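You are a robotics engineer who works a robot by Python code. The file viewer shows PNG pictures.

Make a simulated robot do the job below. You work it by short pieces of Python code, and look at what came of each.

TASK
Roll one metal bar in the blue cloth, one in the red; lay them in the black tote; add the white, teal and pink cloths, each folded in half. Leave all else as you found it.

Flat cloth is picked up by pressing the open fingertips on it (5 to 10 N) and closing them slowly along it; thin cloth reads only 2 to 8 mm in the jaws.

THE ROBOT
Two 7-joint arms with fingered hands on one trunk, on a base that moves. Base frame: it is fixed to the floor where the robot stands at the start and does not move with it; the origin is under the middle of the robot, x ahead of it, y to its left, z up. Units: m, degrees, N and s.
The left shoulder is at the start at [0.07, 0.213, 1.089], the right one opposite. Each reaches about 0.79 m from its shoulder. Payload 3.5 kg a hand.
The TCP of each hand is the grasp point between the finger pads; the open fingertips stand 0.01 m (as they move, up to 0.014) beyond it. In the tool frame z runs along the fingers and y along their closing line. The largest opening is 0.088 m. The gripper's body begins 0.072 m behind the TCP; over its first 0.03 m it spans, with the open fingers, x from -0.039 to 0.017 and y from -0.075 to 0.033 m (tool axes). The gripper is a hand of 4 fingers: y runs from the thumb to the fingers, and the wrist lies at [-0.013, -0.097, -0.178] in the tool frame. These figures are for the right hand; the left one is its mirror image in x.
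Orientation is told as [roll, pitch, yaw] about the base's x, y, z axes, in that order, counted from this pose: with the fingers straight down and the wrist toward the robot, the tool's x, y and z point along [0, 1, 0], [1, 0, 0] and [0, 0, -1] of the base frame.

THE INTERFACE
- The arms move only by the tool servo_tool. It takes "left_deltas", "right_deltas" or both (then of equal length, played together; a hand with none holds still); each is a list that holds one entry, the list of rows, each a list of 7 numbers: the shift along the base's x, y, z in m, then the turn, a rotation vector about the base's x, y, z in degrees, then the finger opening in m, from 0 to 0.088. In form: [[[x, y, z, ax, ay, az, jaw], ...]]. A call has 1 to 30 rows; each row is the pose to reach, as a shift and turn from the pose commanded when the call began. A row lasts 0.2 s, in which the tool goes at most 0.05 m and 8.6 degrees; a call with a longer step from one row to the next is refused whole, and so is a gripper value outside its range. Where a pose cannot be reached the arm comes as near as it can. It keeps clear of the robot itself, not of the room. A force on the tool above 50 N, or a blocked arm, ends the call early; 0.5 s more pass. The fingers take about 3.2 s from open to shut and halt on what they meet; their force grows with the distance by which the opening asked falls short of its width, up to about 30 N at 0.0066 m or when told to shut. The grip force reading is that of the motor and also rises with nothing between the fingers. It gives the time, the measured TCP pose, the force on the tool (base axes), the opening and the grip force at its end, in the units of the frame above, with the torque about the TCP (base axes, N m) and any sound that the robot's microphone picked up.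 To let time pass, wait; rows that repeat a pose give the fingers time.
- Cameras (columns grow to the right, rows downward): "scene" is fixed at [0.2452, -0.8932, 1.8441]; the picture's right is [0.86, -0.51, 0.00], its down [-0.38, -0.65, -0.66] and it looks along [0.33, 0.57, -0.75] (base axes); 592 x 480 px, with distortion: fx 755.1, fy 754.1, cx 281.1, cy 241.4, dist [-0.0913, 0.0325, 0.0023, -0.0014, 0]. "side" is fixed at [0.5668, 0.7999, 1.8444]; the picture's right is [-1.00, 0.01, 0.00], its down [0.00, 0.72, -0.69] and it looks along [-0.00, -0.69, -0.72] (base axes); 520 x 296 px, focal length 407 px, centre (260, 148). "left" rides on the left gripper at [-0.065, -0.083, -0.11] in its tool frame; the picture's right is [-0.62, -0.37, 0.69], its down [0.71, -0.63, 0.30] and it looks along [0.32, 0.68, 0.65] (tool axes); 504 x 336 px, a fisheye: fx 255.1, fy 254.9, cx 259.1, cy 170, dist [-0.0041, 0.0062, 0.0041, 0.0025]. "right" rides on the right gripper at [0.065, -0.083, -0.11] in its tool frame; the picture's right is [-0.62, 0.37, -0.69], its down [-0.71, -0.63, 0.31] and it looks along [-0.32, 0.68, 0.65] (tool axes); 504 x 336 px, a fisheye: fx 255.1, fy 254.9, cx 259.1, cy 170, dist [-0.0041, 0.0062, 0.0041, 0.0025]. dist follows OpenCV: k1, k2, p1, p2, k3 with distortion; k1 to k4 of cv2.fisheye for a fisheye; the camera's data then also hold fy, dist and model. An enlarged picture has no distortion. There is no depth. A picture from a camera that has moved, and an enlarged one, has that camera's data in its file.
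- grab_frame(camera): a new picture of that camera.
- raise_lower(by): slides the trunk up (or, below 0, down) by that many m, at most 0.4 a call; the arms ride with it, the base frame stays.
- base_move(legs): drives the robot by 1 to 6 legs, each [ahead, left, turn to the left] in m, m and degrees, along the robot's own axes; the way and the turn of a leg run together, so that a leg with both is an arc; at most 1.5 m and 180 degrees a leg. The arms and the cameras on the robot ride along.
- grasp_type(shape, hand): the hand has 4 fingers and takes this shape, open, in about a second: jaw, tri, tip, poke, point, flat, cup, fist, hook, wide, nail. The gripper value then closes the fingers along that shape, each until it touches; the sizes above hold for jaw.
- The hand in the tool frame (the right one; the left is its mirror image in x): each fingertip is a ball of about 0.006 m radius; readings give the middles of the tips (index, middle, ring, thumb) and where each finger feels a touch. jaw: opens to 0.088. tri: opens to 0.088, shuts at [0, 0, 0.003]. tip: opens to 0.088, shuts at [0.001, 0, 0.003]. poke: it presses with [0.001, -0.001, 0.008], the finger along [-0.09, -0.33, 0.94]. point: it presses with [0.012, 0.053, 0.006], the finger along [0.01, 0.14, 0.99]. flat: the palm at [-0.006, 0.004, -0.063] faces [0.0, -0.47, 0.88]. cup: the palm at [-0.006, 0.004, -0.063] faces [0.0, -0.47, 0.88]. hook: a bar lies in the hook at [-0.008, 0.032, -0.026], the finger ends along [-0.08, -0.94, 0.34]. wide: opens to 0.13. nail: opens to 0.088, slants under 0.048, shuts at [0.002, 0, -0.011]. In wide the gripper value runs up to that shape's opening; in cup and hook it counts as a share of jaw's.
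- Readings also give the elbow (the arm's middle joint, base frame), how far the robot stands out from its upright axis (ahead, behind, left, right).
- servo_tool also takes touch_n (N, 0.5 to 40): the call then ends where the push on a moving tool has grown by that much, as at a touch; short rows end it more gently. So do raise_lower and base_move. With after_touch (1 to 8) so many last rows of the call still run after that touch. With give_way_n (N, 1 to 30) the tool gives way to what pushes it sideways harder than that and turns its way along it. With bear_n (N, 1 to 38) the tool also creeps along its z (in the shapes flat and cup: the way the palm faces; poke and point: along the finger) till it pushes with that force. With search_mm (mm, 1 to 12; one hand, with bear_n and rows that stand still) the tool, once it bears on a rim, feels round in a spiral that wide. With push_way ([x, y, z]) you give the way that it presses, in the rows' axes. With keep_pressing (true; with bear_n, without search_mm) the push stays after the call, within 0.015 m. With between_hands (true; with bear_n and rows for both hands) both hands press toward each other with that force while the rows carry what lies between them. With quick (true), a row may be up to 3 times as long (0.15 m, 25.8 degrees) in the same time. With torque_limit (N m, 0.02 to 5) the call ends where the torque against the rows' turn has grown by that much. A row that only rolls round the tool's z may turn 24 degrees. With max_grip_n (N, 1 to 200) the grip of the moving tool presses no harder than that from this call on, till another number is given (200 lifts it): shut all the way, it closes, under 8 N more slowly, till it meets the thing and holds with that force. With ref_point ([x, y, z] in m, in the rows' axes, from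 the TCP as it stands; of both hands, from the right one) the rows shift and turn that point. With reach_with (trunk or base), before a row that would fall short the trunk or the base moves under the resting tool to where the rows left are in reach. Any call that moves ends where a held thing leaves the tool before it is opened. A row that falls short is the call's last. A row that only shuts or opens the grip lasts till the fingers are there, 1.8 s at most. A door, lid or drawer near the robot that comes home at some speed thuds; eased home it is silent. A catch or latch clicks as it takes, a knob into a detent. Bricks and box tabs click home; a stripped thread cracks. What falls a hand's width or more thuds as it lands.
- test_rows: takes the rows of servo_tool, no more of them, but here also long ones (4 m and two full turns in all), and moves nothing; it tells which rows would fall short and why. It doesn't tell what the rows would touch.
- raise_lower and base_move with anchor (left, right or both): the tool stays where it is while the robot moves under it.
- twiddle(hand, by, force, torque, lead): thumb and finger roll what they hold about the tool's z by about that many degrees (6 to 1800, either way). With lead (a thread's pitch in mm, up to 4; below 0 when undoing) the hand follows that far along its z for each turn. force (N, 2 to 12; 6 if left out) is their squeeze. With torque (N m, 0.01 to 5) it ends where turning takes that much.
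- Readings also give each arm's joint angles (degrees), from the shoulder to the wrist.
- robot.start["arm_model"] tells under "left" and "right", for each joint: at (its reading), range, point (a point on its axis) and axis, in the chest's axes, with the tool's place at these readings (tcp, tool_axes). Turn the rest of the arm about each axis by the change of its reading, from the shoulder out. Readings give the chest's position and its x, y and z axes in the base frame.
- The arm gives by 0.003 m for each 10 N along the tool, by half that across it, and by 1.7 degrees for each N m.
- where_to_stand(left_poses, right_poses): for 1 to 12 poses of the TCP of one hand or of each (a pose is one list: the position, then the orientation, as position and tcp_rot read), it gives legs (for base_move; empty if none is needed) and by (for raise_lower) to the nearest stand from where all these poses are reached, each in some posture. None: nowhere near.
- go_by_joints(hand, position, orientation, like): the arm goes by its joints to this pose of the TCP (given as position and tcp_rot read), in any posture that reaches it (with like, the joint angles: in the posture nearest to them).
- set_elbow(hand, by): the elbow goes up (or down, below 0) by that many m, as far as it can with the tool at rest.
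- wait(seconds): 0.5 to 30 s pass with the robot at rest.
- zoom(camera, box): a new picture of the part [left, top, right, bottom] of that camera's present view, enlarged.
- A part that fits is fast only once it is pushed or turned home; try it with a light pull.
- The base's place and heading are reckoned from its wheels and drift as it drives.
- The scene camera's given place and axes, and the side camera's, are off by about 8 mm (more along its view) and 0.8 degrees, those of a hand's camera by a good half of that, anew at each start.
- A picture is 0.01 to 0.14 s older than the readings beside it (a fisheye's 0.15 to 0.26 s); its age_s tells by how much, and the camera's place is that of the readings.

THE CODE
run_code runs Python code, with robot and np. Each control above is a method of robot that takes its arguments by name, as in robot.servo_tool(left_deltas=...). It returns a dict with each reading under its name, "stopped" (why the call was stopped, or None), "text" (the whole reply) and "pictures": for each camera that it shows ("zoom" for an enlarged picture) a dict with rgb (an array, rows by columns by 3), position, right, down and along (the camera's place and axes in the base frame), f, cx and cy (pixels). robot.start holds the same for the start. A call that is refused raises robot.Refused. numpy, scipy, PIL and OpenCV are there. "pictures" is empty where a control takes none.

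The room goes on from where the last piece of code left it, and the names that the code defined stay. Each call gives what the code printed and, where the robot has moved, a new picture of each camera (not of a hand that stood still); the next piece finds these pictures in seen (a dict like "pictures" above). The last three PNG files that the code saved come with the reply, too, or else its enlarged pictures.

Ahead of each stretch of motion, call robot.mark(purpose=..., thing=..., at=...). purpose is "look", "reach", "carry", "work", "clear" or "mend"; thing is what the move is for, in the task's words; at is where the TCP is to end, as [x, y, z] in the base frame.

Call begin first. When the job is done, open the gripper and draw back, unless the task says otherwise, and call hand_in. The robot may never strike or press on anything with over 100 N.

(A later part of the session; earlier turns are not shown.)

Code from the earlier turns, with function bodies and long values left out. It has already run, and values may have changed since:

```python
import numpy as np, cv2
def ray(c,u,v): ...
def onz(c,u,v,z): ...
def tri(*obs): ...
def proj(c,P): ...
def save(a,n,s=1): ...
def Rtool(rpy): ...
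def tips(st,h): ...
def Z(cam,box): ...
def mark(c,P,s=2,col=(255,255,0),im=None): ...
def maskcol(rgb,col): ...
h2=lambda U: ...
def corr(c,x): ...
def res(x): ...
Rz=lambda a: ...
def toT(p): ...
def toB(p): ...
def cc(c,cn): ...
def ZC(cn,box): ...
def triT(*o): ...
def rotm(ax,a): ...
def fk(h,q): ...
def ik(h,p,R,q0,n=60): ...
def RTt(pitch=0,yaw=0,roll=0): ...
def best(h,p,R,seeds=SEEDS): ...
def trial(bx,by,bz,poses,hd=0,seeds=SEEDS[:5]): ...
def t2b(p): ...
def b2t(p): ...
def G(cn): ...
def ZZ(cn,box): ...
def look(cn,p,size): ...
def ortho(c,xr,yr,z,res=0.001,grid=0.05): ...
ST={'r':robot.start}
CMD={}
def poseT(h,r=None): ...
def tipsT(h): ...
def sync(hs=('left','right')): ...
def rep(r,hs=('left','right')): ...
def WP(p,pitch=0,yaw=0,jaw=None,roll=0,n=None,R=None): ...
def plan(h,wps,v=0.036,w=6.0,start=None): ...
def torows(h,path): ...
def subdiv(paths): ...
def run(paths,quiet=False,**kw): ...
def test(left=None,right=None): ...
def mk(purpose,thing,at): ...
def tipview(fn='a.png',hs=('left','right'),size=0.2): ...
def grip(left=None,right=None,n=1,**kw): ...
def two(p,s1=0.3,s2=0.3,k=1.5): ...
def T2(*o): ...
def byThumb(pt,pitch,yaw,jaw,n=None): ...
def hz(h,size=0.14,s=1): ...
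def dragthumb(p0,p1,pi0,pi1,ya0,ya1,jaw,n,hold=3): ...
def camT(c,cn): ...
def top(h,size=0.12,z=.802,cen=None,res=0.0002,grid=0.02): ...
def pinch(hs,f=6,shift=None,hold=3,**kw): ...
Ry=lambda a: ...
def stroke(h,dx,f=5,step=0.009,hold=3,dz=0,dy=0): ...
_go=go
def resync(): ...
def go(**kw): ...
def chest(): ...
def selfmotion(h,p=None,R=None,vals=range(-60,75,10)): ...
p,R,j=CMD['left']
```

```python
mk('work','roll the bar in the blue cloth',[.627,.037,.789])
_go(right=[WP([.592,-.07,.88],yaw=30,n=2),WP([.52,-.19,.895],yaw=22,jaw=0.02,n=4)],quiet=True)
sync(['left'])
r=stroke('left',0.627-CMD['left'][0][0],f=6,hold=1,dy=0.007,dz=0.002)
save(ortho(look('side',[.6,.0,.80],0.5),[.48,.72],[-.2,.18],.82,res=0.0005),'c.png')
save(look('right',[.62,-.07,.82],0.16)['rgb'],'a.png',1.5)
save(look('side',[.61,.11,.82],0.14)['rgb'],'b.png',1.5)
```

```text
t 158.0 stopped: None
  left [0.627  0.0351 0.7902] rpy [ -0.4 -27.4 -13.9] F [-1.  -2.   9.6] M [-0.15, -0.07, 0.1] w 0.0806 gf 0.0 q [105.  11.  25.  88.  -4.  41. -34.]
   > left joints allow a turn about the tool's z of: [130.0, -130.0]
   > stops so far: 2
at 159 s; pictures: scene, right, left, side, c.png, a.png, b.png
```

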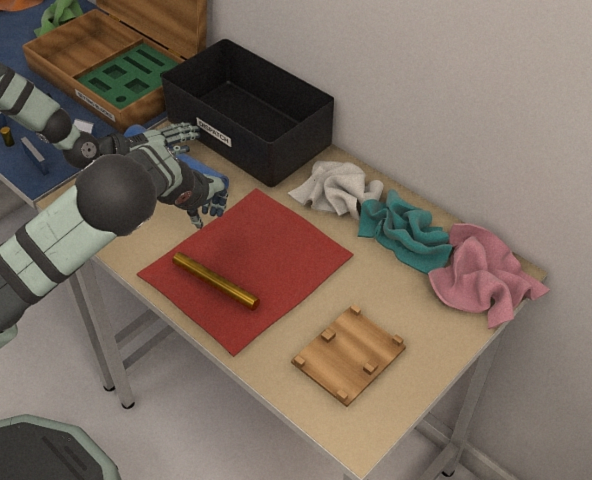

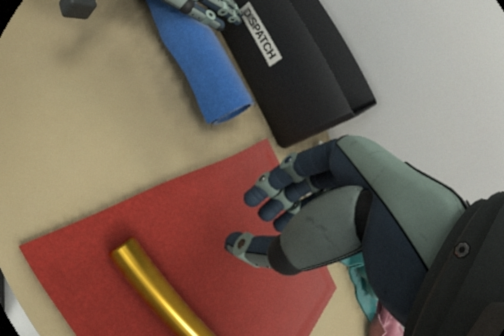

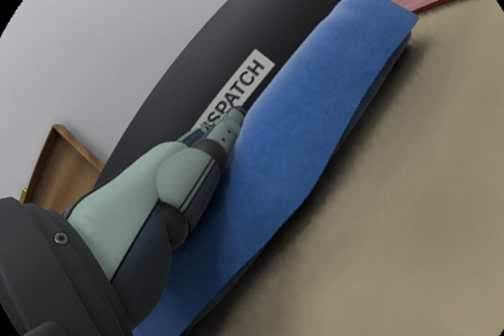

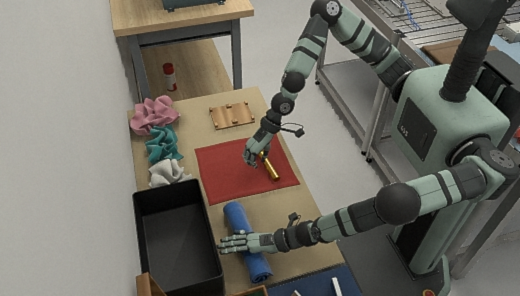

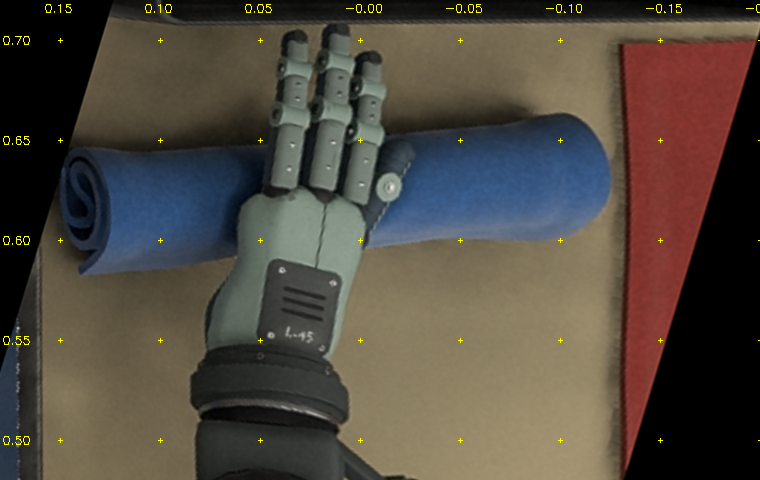

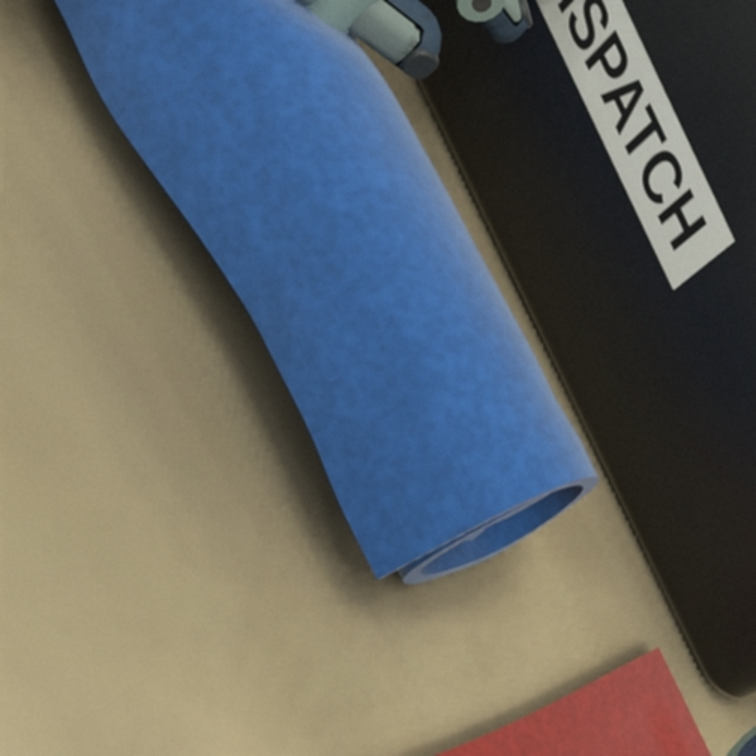

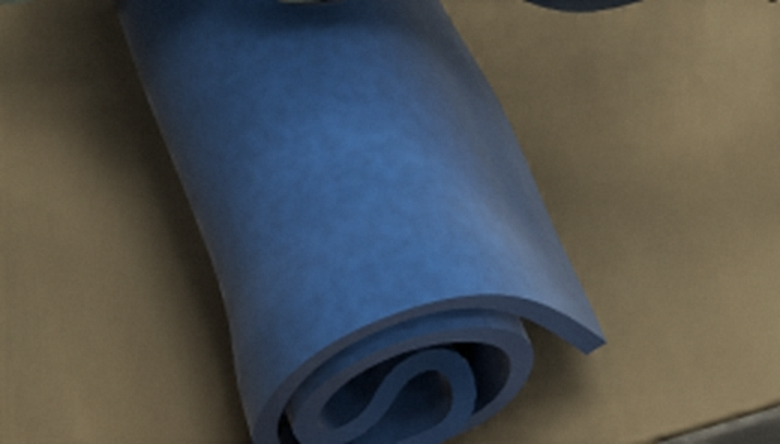

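```python
mk('clear','blue roll',[.56,.03,.87])
p=CMD['left'][0]
_go(left=[WP(p+[-.002,0,.012],pitch=-27,yaw=-14,n=3),WP([.60,.03,.835],pitch=-24,yaw=-14,n=3),WP([.52,.0,.87],pitch=-14,yaw=-20,n=4)])
save(ortho(look('side',[.6,.0,.80],0.5),[.48,.72],[-.2,.18],.82,res=0.0005),'c.png')
save(look('right',[.61,-.07,.82],0.16)['rgb'],'a.png',1.5)
save(look('side',[.60,.11,.82],0.16)['rgb'],'b.png',1.5)
```

```text
t 161.2 stopped: None
  left [0.5191 0.0018 0.8652] rpy [  0.4 -13.8 -20. ] F [-0.5 -0.6 -0.3] M [0.06, -0.06, 0.1] w 0.0806 gf 0.1 q [126.  14.  35. 115.  20.  32. -22.]
   > left joints allow a turn about the tool's z of: [190.0, -110.0]
   > stops so far: 2
at 161 s; pictures: scene, left, side, c.png, a.png, b.png
```

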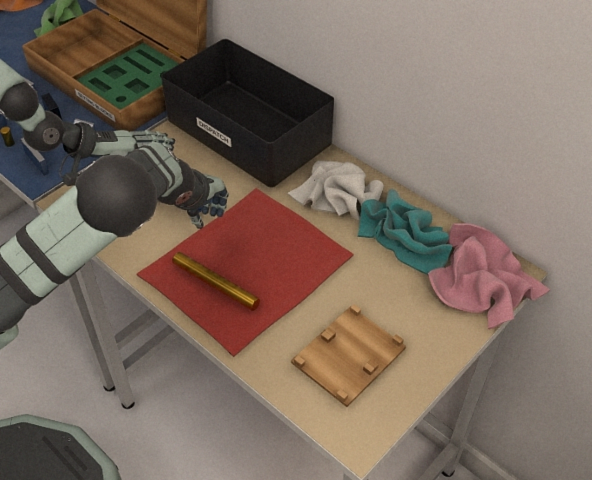

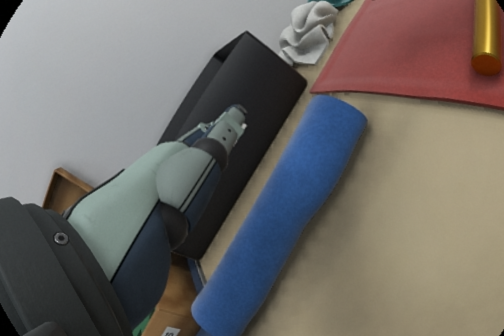

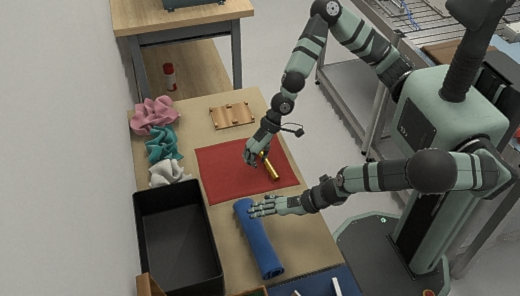

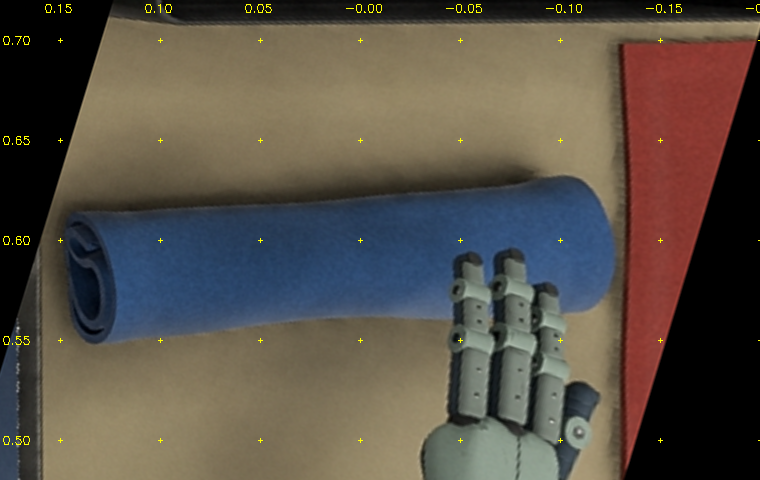

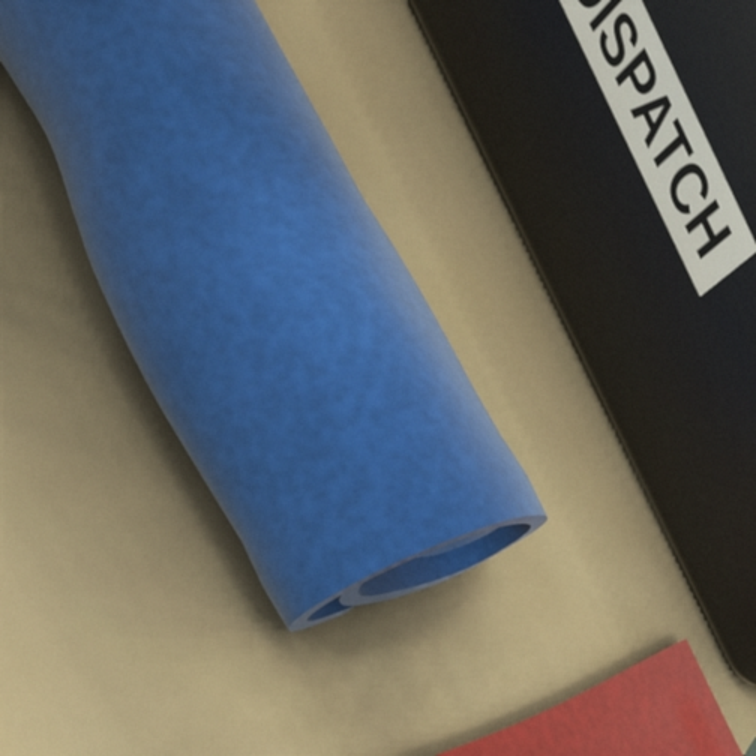

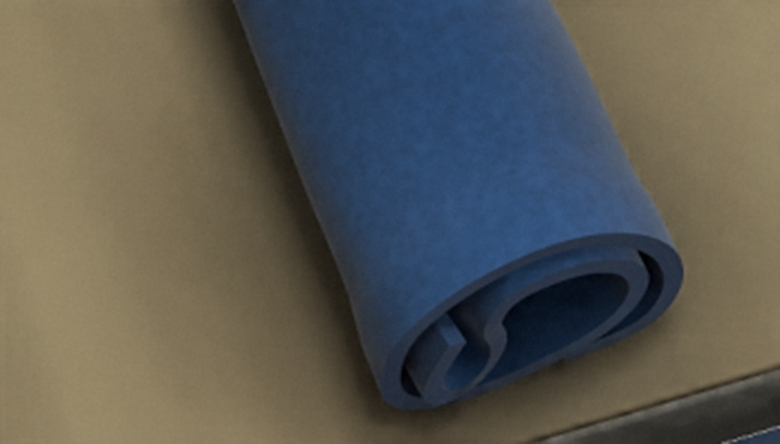

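```python
mk('reach','red cloth and brass bar',[.478,-.268,.817])
r=robot.base_move(legs=[[0,-0.212,0]]);rep(r)
r=robot.grasp_type(shape='jaw',hand='left');ST['r']=r;sync();CMD['left'][2]=0.088
print(r['robot x, y, heading'],chest()[0])
tipview('a.png')
save(ortho(look('side',[.55,-.15,.80],0.75),[.36,.72],[-.45,.18],.814,res=0.0005),'b.png')
```

```text
t 163.3 stopped: None
  left [ 0.5207 -0.2136  0.8649] rpy [  0.5 -13.7 -19.9] F [-0.6 -0.3 -0.1] M [0.04, -0.07, 0.08] w 0.0806 gf 0.2 q [126.  14.  35. 115.  20.  32. -22.]
  right [ 0.5201 -0.4072  0.8935] rpy [ 0.1  0.  22.3] F [-0.2  0.1 -0.1] M [0.01, -0.03, -0.01] w 0.0192 gf 0.1 q [134.  27.  31. 110.  23.   5. -34.]
   > stops so far: 2
[0.0563, -0.2604, 16.5] [-0.01554775 -0.26656126  1.0908    ]
at 164 s; pictures: scene, right, left, side, a.png, b.png
```

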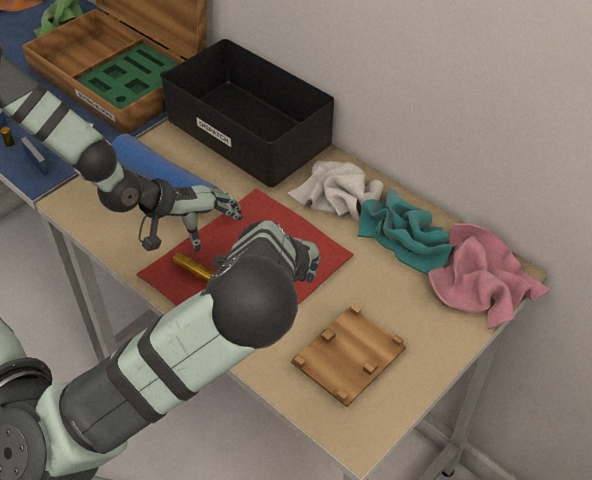

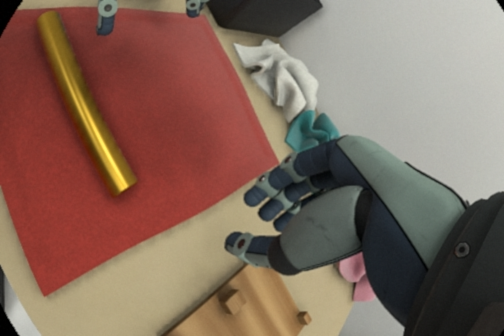

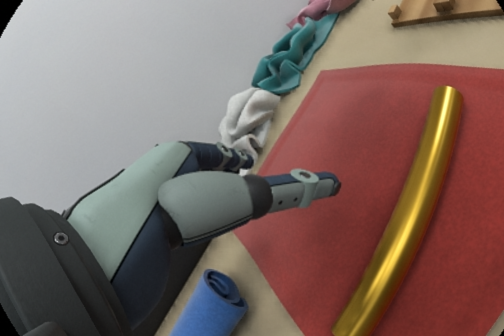

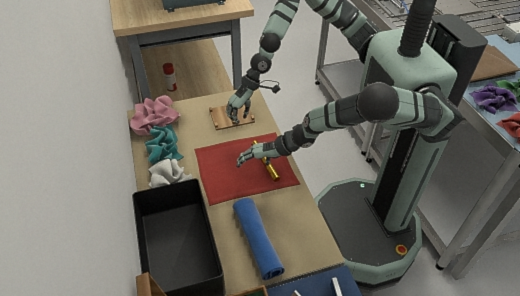

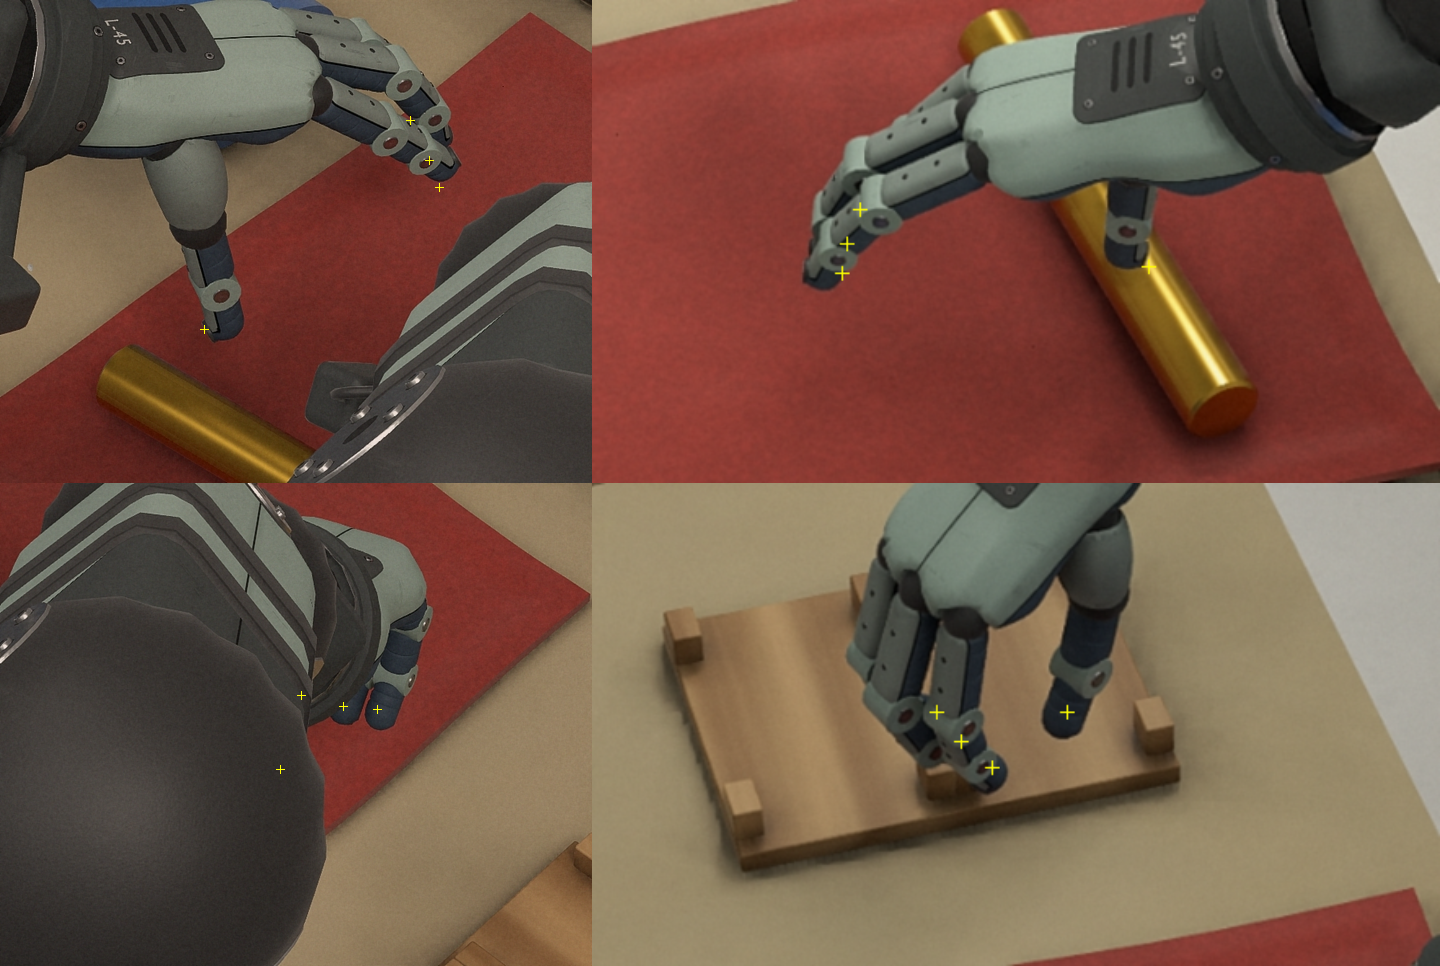

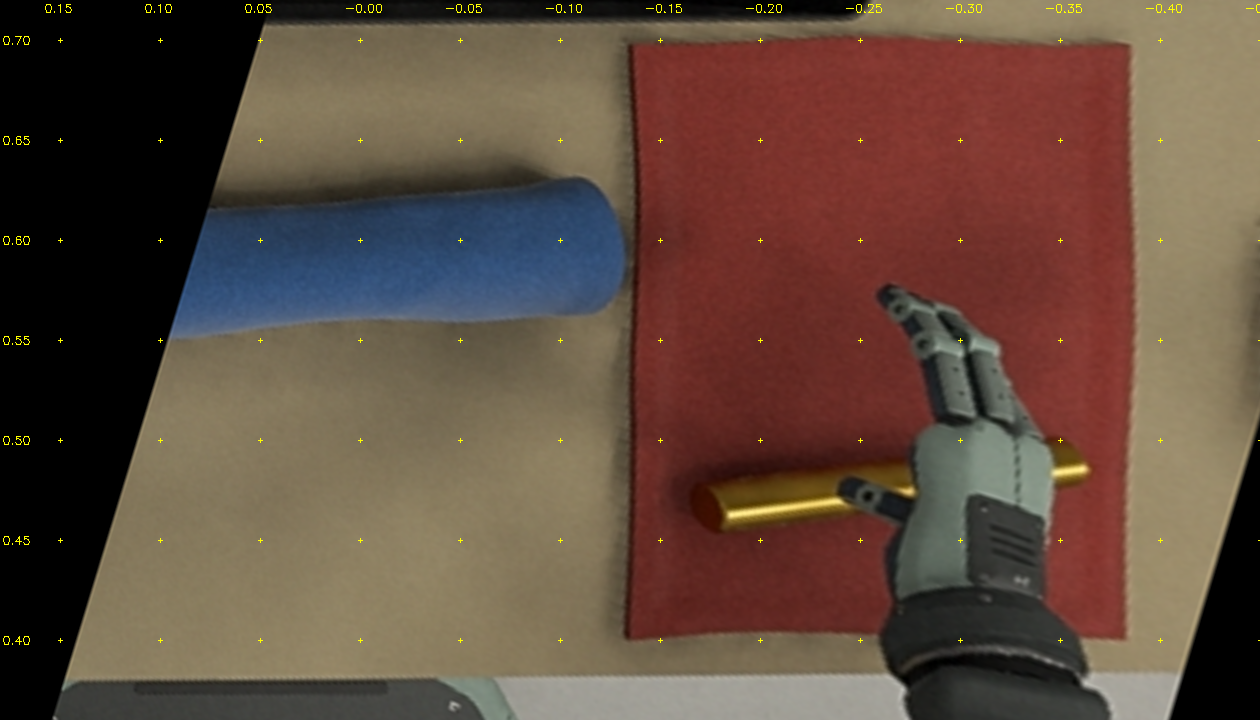

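```python
mk('mend','metal bar (brass): square it on the red cloth',[.478,-.261,.817])
wl=byThumb([.3955,-.134,.8045],-5,-38,0.032)
go(left=[WP([.45,-.125,.875],pitch=-8,yaw=-32,jaw=0.05,n=6),WP(wl['p']+[0,0,.03],R=wl['R'],jaw=0.032,n=5)],
   right=[WP([.495,-.33,.885],yaw=14,jaw=0.036,n=5),WP([.479,-.264,.855],yaw=7,jaw=0.04,n=3),WP([.478,-.261,.8175],yaw=6,n=3)])
r=grip(right=0.0,max_grip_n=12)
go(right=[WP([.478,-.261,.8185],yaw=2,n=2)])
save(ortho(look('side',[.48,-.27,.80],0.45),[.38,.56],[-.42,-.12],.814,res=0.0004),'a.png')
save(ortho(G('right'),[.38,.56],[-.42,-.12],.814,res=0.0004),'b.png')
```

```text
t 167.7 stopped: None
  left [ 0.4134 -0.1489  0.8387] rpy [ -0.1  -5.1 -37.8] F [-0.6 -0.2  0.2] M [0.04, -0.05, 0.07] w 0.0322 gf 0.0 q [132.  32.  22. 132.   4.  24. -54.]
  right [ 0.477  -0.2608  0.8178] rpy [ 0.  -0.2  6.2] F [-0.   0.2  0.1] M [-0.01, -0.01, -0.01] w 0.0387 gf 0.1 q [122.  -6.  43. 106.  42.  18.  12.]
   > left joints allow a turn about the tool's z of: [160.0, -60.0]
   > right joints allow a turn about the tool's z of: [50.0, -200.0]
   > stops so far: 2
t 169.6 stopped: None
  right [ 0.4767 -0.2607  0.8181] rpy [-0.1 -0.1  6.3] F [-0.5  0.1  1.3] M [-0.01, 0.0, 0.0] w 0.0163 gf 11.6 q [122.  -6.  43. 106.  42.  18.  12.]
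   > left_mean force: [-0.37, -0.46, 0.13]
   > right_mean force: [0.0, 0.21, 0.55]
   > right_touch: [[0.0059, 0.0077, 0.0042], [-0.0106, 0.0063, 0.0042], [-0.0229, 0.0074, 0.002], [0.0002, -0.0182, 0.003]]
   > right joints allow a turn about the tool's z of: [50.0, -200.0]
   > stops so far: 2
t 170.3 stopped: None
  right [ 0.477  -0.2602  0.8184] rpy [-0.2  0.1  2.4] F [ 0.1 -0.6  0. ] M [0.02, 0.0, 0.13] w 0.0156 gf 12.2 q [122.  -7.  43. 105.  45.  16.  16.]
   > right_touch: [[0.0057, 0.0057, 0.0038], [-0.0103, 0.0071, 0.0043], [-0.0227, 0.0081, 0.0016], [-0.0008, -0.018, 0.0028]]
   > right joints allow a turn about the tool's z of: [40.0, -210.0]
   > stops so far: 2
at 170 s; pictures: scene, right, left, side, a.png, b.png
```

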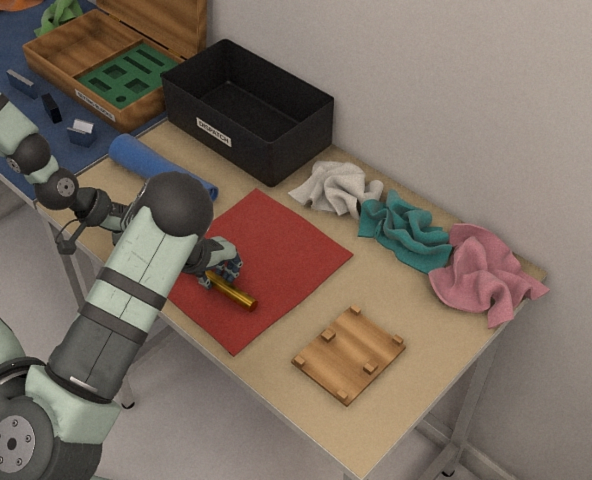

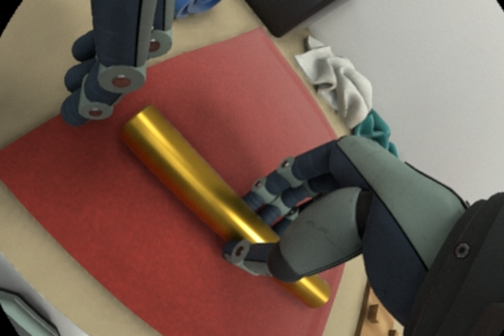

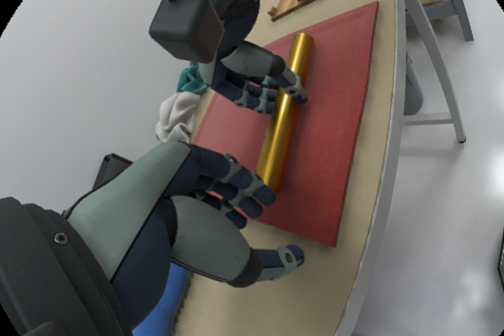

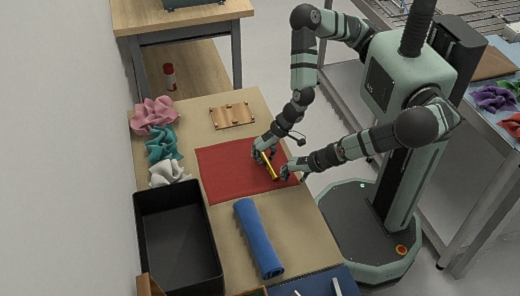

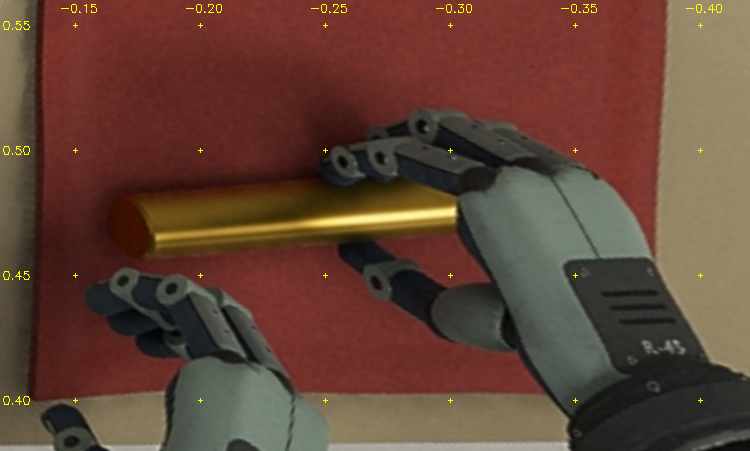

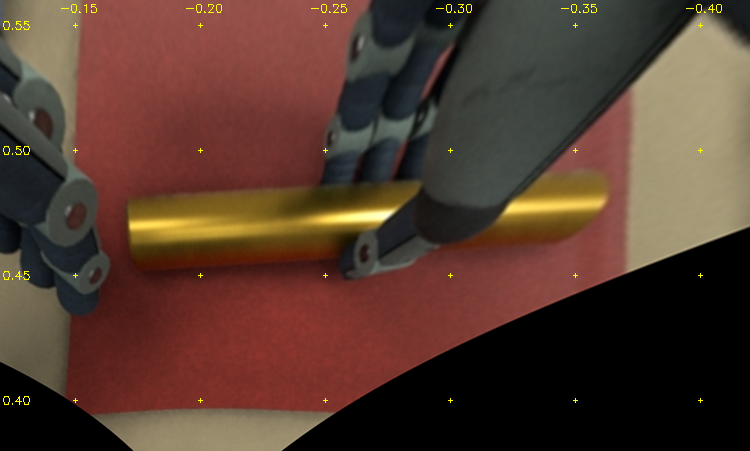

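```python
go(right=[WP([.480,-.261,.8185],yaw=-2.5,n=3)],quiet=True)
wr=byThumb([.4005,-.4005,.8065],-5,38,0.032)
mk('reach','red cloth: near corners',wr['p'])
go(right=[WP([.477,-.261,.8185],yaw=-2.5,jaw=0.018,n=1),WP([.476,-.261,.8185],yaw=-2.5,jaw=0.036,n=4),WP([.472,-.275,.858],yaw=2,n=3),WP([.43,-.37,.858],pitch=-3,yaw=30,jaw=0.032,n=5),WP(wr['p']+[0,0,.012],R=wr['R'],n=3)],
   left=[WP(CMD['left'][0],R=wl['R'],n=12),WP(wl['p']+[0,0,.012],R=wl['R'],n=4)],max_grip_n=200)
save(ortho(look('side',[.48,-.27,.80],0.45),[.38,.56],[-.42,-.12],.814,res=0.0004),'a.png')
save(np.hstack([top('left',z=.801),top('right',z=.803)]),'b.png')
```

```text
t 176.5 stopped: None
  left [ 0.413  -0.1492  0.8213] rpy [ -0.1  -5.  -37.8] F [-0.4 -0.1 -0.1] M [0.02, -0.05, 0.05] w 0.0322 gf 0.0 q [128.  32.  22. 131.   2.  26. -57.]
  right [ 0.4169 -0.3863  0.8231] rpy [ 0.2 -4.7 38. ] F [ 0.1 -0.3  0. ] M [0.03, 0.03, 0.02] w 0.0316 gf 0.1 q [126.  38.  27. 130.   9.  25. -59.]
   > left joints allow a turn about the tool's z of: [160.0, -20.0]
   > right joints allow a turn about the tool's z of: [20.0, -160.0]
   > stops so far: 2
at 177 s; pictures: scene, right, left, side, a.png, b.png
```

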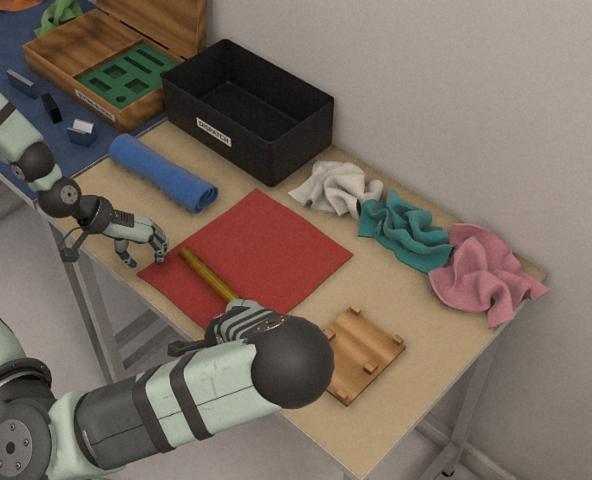

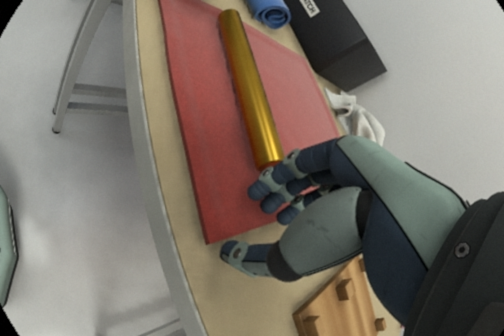

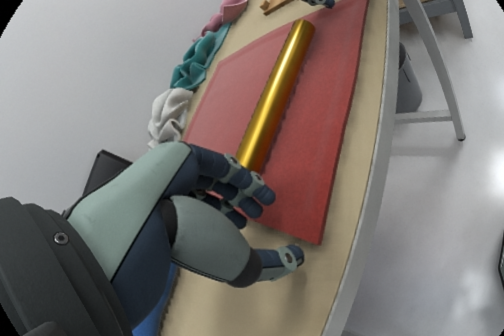

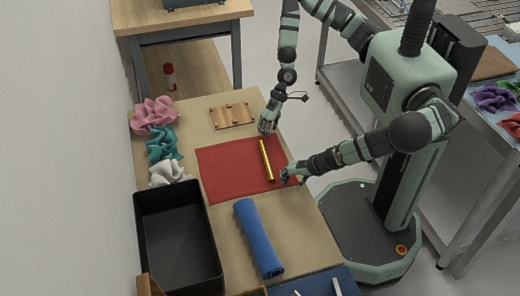

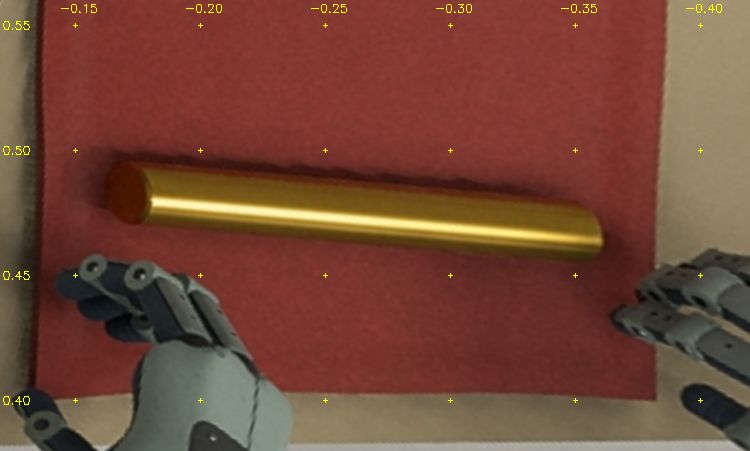

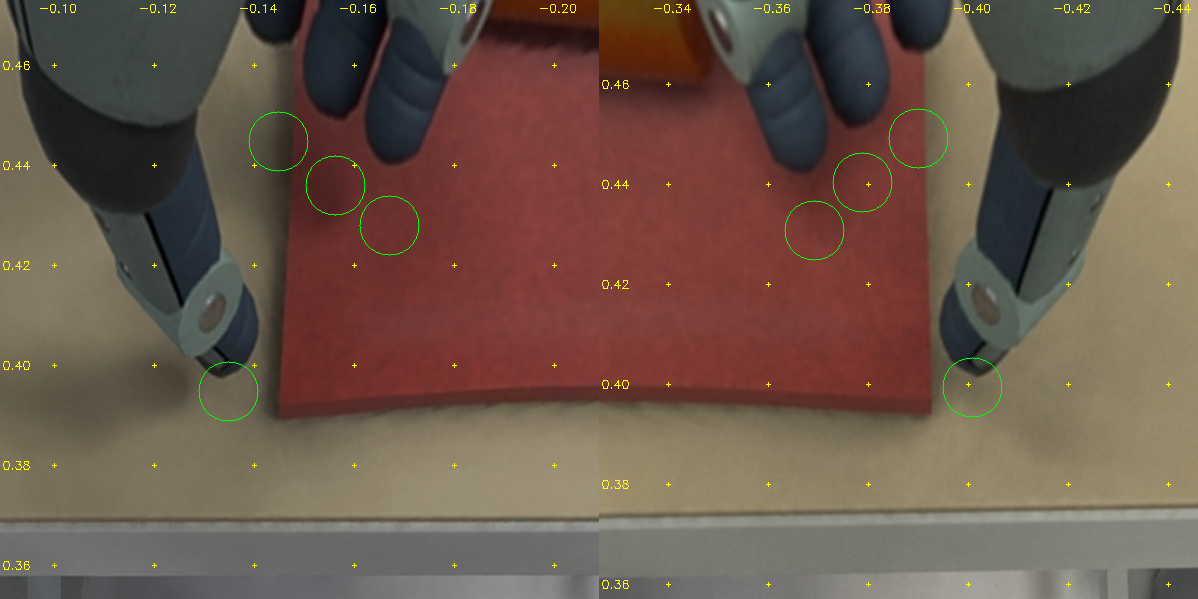

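```python
mk('work','red cloth: pinch both near corners',wr['p'])
go(left=[WP(wl['p']+[0,-.002,.001],R=wl['R'],n=3)],right=[WP(wr['p']+[0,.001,.001],R=wr['R'],n=3)])
r=pinch(['left','right'],f=7,hold=3)
save(np.hstack([hz('left',.16),hz('right',.16)]),'a.png',1.3)
```

```text
t 177.6 stopped: None
  left [ 0.4127 -0.1492  0.8089] rpy [ -0.1  -5.1 -37.8] F [-0.2 -0.3 -0.3] M [0.02, -0.05, 0.06] w 0.0322 gf 0.0 q [125.  32.  23. 130.   2.  28. -59.]
  right [ 0.4168 -0.3854  0.8131] rpy [ 0.2 -4.8 37.9] F [-0.3 -0.6  4.6] M [-0.08, 0.06, 0.0] w 0.0316 gf 0.0 q [124.  38.  27. 130.   7.  26. -60.]
   > right_touch: [-, -, -, [0.003, -0.0259, 0.0101]]
   > left joints allow a turn about the tool's z of: [160.0, -20.0]
   > right joints allow a turn about the tool's z of: [20.0, -160.0]
   > stops so far: 2
t 181.7 stopped: stopped in row 7 (right hand): the held thing left the tool; the commanded pose is now the measured one
  left [ 0.4145 -0.1505  0.8066] rpy [ -0.1  -5.6 -37.7] F [ 0.3 -0.8  2.4] M [0.02, -0.11, 0.07] w 0.0097 gf 4.4 q [124.  32.  23. 129.   1.  28. -60.]
  right [ 0.4195 -0.3834  0.8124] rpy [ 0.3 -5.2 38. ] F [2.2 1.8 5.7] M [-0.01, 0.04, -0.01] w 0.0146 gf 0.0 q [124.  37.  27. 129.   7.  26. -61.]
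   > left_mean force: [0.42, -0.26, 6.0]
   > right_mean force: [0.68, 0.88, 6.22]
   > left joints allow a turn about the tool's z of: [160.0, -20.0]
   > right joints allow a turn about the tool's z of: [20.0, -160.0]
   > stops so far: 2
   > stopped in row 7 (right hand): the held thing left the tool; the commanded pose is now the measured one
left [[-0.0049, 0.0106, 0.0034], [0.0084, 0.01, 0.0024], [0.0227, 0.0075, 0.0], [-0.0002, -0.0042, 0.0003]]
right [[0.0049, 0.0158, 0.0039], [-0.0088, 0.0142, 0.003], [-0.0236, 0.0138, -0.0004], [0.0003, -0.0086, 0.0008]]
at 182 s; pictures: scene, right, left, side, a.png
```

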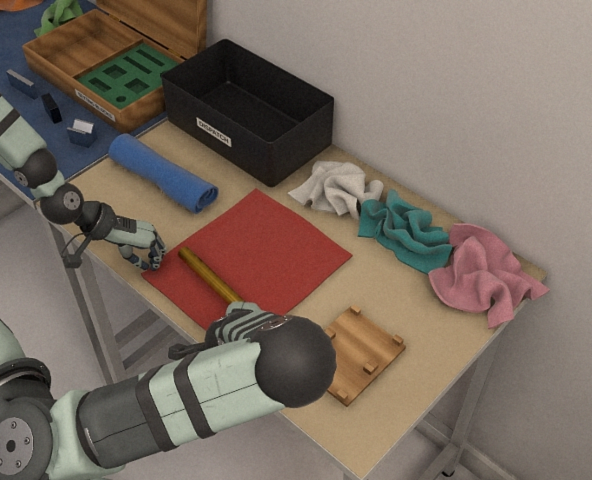

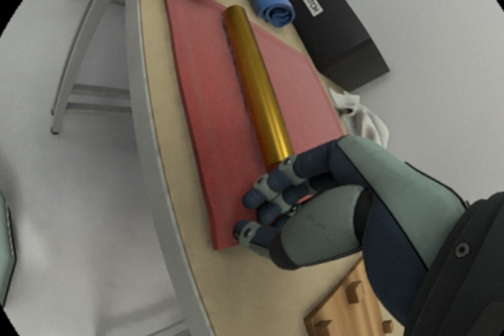

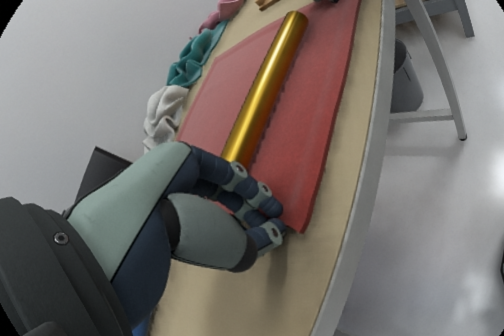

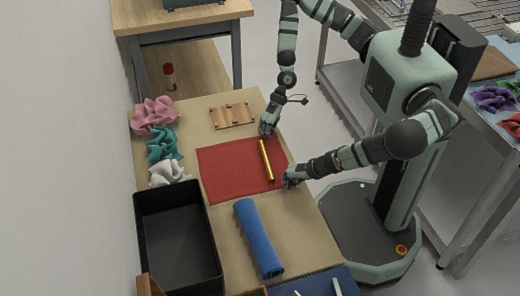

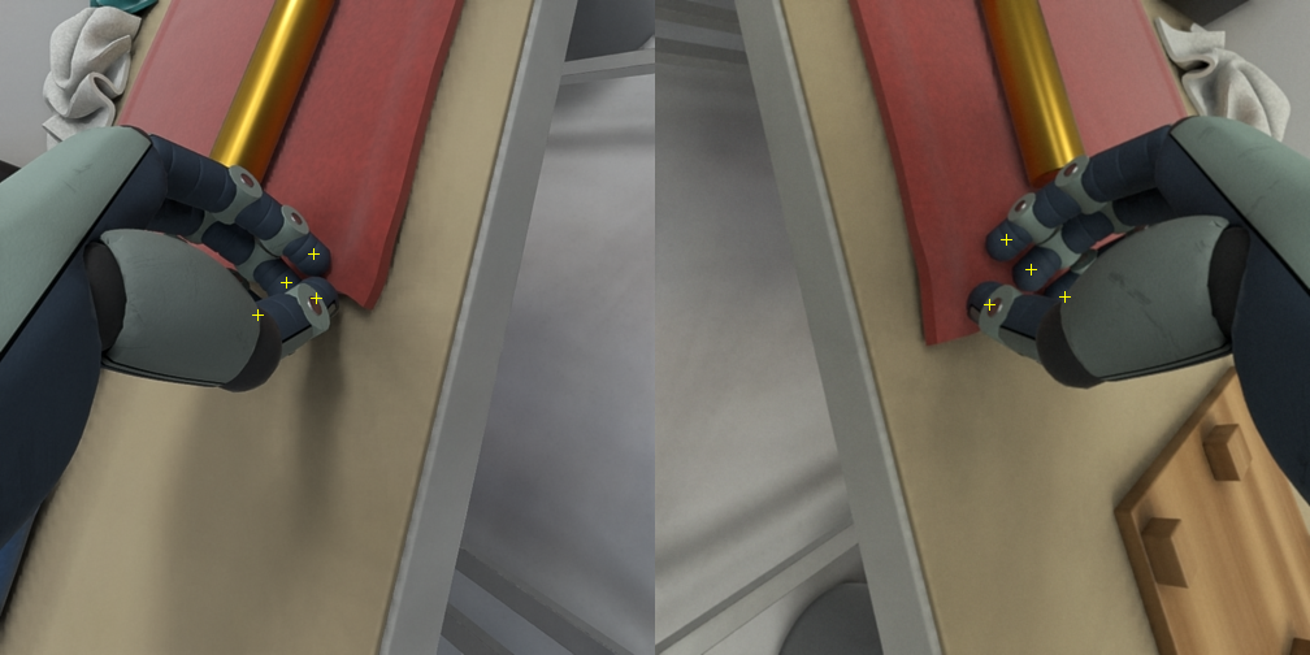

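```python
save(np.hstack([top('left',z=.801),top('right',z=.804)]),'b.png')
save(ortho(look('side',[.48,-.27,.80],0.45),[.36,.56],[-.42,-.12],.802,res=0.0004),'a.png')
save(look('scene',[.41,-.15,.805],0.12)['rgb'],'c.png',1.5)
```

```text
at 182 s; pictures: b.png, a.png, c.png
```

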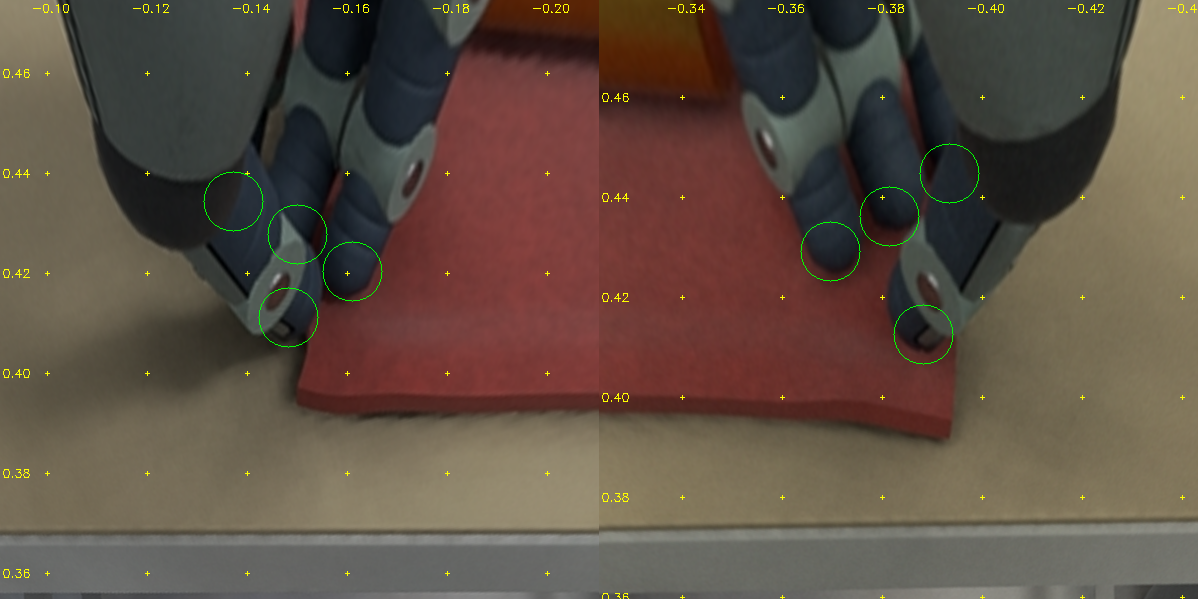

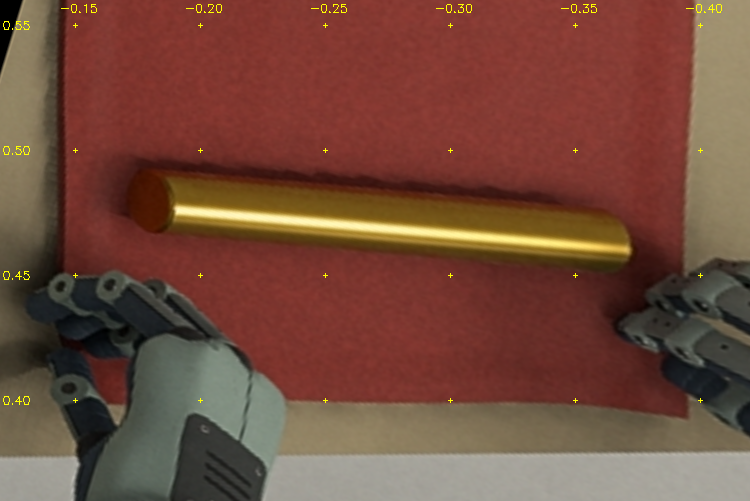

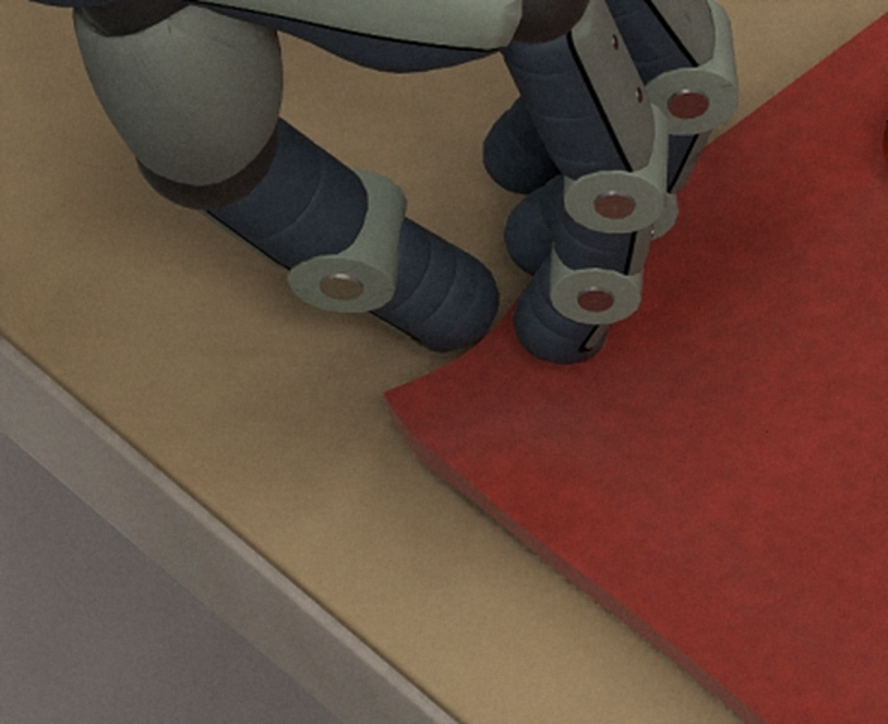

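```python
mk('mend','red cloth: pinch both near corners again',[.41,-.362,.815])
sync();CMD['left'][2]=0.010;CMD['right'][2]=0.015
wl=byThumb([.402,-.156,.8075],-2,-75,0.038);wr=byThumb([.404,-.385,.811],-2,75,0.038)
go(left=[WP([.414,-.153,.818],pitch=-4,yaw=-44,jaw=.02,n=2),WP(wl['p']+[0,0,.009],R=wl['R'],jaw=.038,n=5),WP(wl['p']+[0,0,.002],R=wl['R'],n=2)],
   right=[WP([.418,-.382,.823],pitch=-4,yaw=44,jaw=.024,n=2),WP(wr['p']+[0,0,.01],R=wr['R'],jaw=.038,n=5),WP(wr['p']+[0,0,.003],R=wr['R'],n=2)])
save(np.hstack([top('left',z=.801),top('right',z=.804)]),'b.png')
```

```text
t 184.5 stopped: None
  left [ 0.4078 -0.1788  0.8118] rpy [ -0.1  -1.9 -75.2] F [-0.4 -0.4  0.1] M [0.06, -0.05, 0.05] w 0.0387 gf 0.1 q [124.  27.  23. 117.  -5.  -7. -85.]
  right [ 0.4093 -0.3622  0.8149] rpy [-0.1 -1.8 74.9] F [-0.5  0.6  0.7] M [-0.02, -0.04, -0.02] w 0.0372 gf 0.0 q [124.  33.  27. 118.   1.  -7. -88.]
   > left joints allow a turn about the tool's z of: [120.0, -280.0]
   > right joints allow a turn about the tool's z of: [280.0, -120.0]
   > stops so far: 2
at 184 s; pictures: scene, right, left, side, b.png
```

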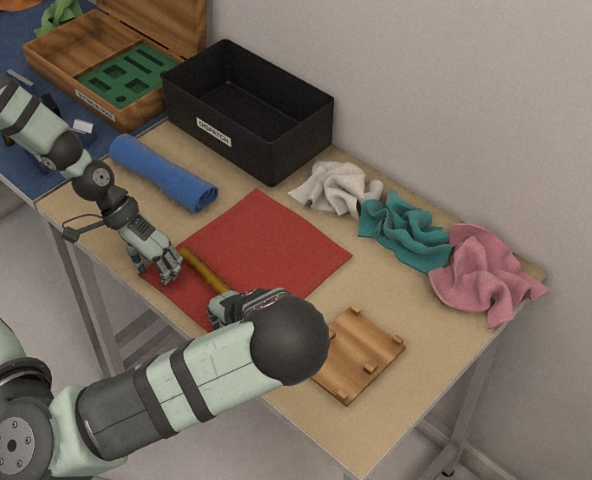

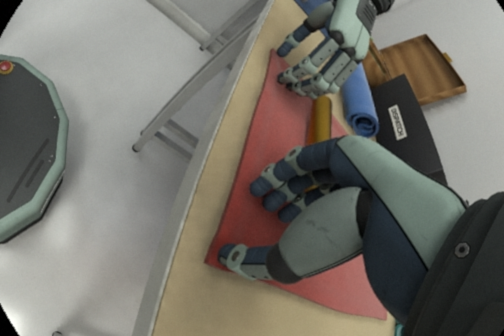

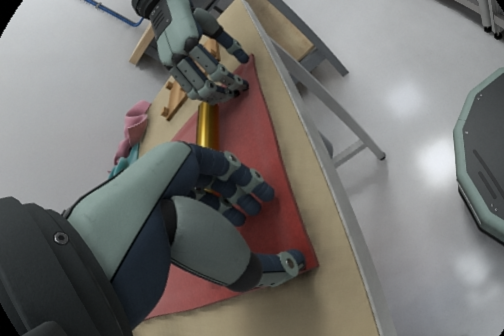

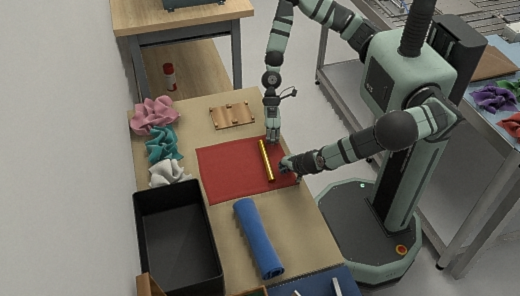

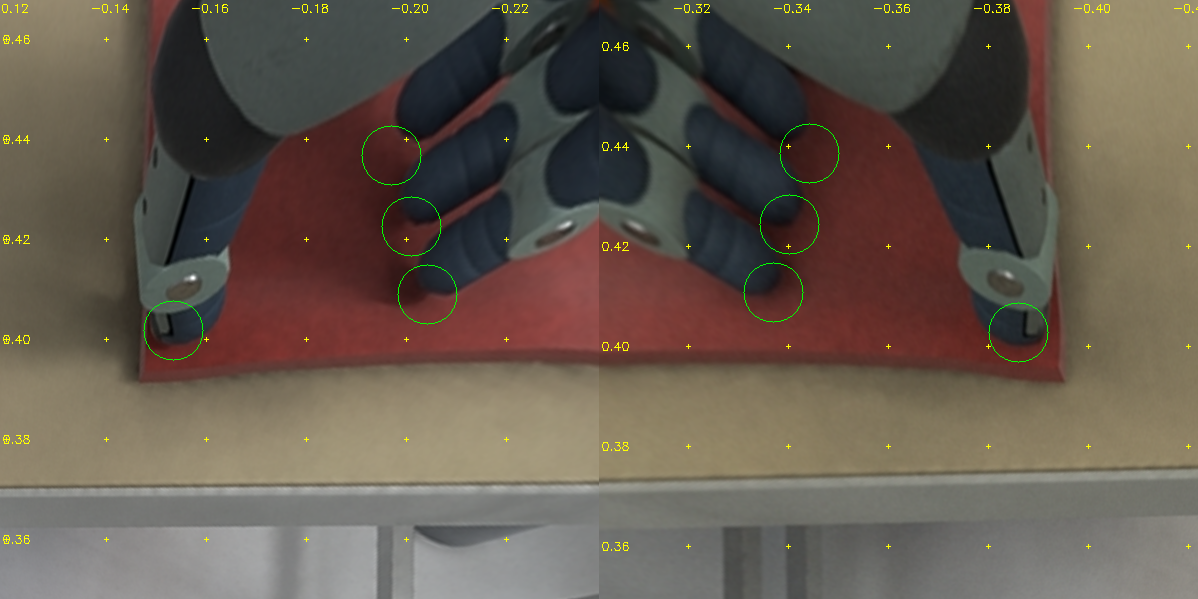

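```python
def ty(h): return CMD[h][1][:,1]*np.array([1,1,0])
r=pinch(['left','right'],f=8,hold=5,shift={h:0.013*ty(h) for h in('left','right')})
save(np.hstack([hz('left',.16),hz('right',.16)]),'a.png',1.3)
```

```text
t 188.4 stopped: None
  left [ 0.4128 -0.1909  0.8069] rpy [  0.1  -2.1 -75.2] F [ 0.4  4.9 10. ] M [0.06, -0.05, 0.05] w 0.0035 gf 30.0 q [122.  25.  24. 115.  -5.  -6. -84.]
  right [ 0.4116 -0.3501  0.8128] rpy [-0.1 -1.8 74.9] F [-2.7 -3.9  7.7] M [0.02, -0.02, -0.03] w 0.0012 gf 29.7 q [122.  31.  28. 116.   1.  -6. -86.]
   > left_mean force: [-0.78, 4.0, 9.11]
   > right_mean force: [-2.29, -4.13, 7.62]
   > left joints allow a turn about the tool's z of: [120.0, -280.0]
   > right joints allow a turn about the tool's z of: [280.0, -120.0]
   > stops so far: 2
left [[-0.0064, 0.008, 0.0032], [0.0108, 0.0067, 0.0031], [0.0233, 0.0042, -0.0009], [-0.0009, -0.0021, -0.0005]]
right [[0.0061, 0.0024, 0.0015], [-0.0081, 0.0073, 0.0031], [-0.0239, 0.0023, 0.002], [0.001, 0.0004, -0.001]]
at 189 s; pictures: scene, right, left, side, a.png
```

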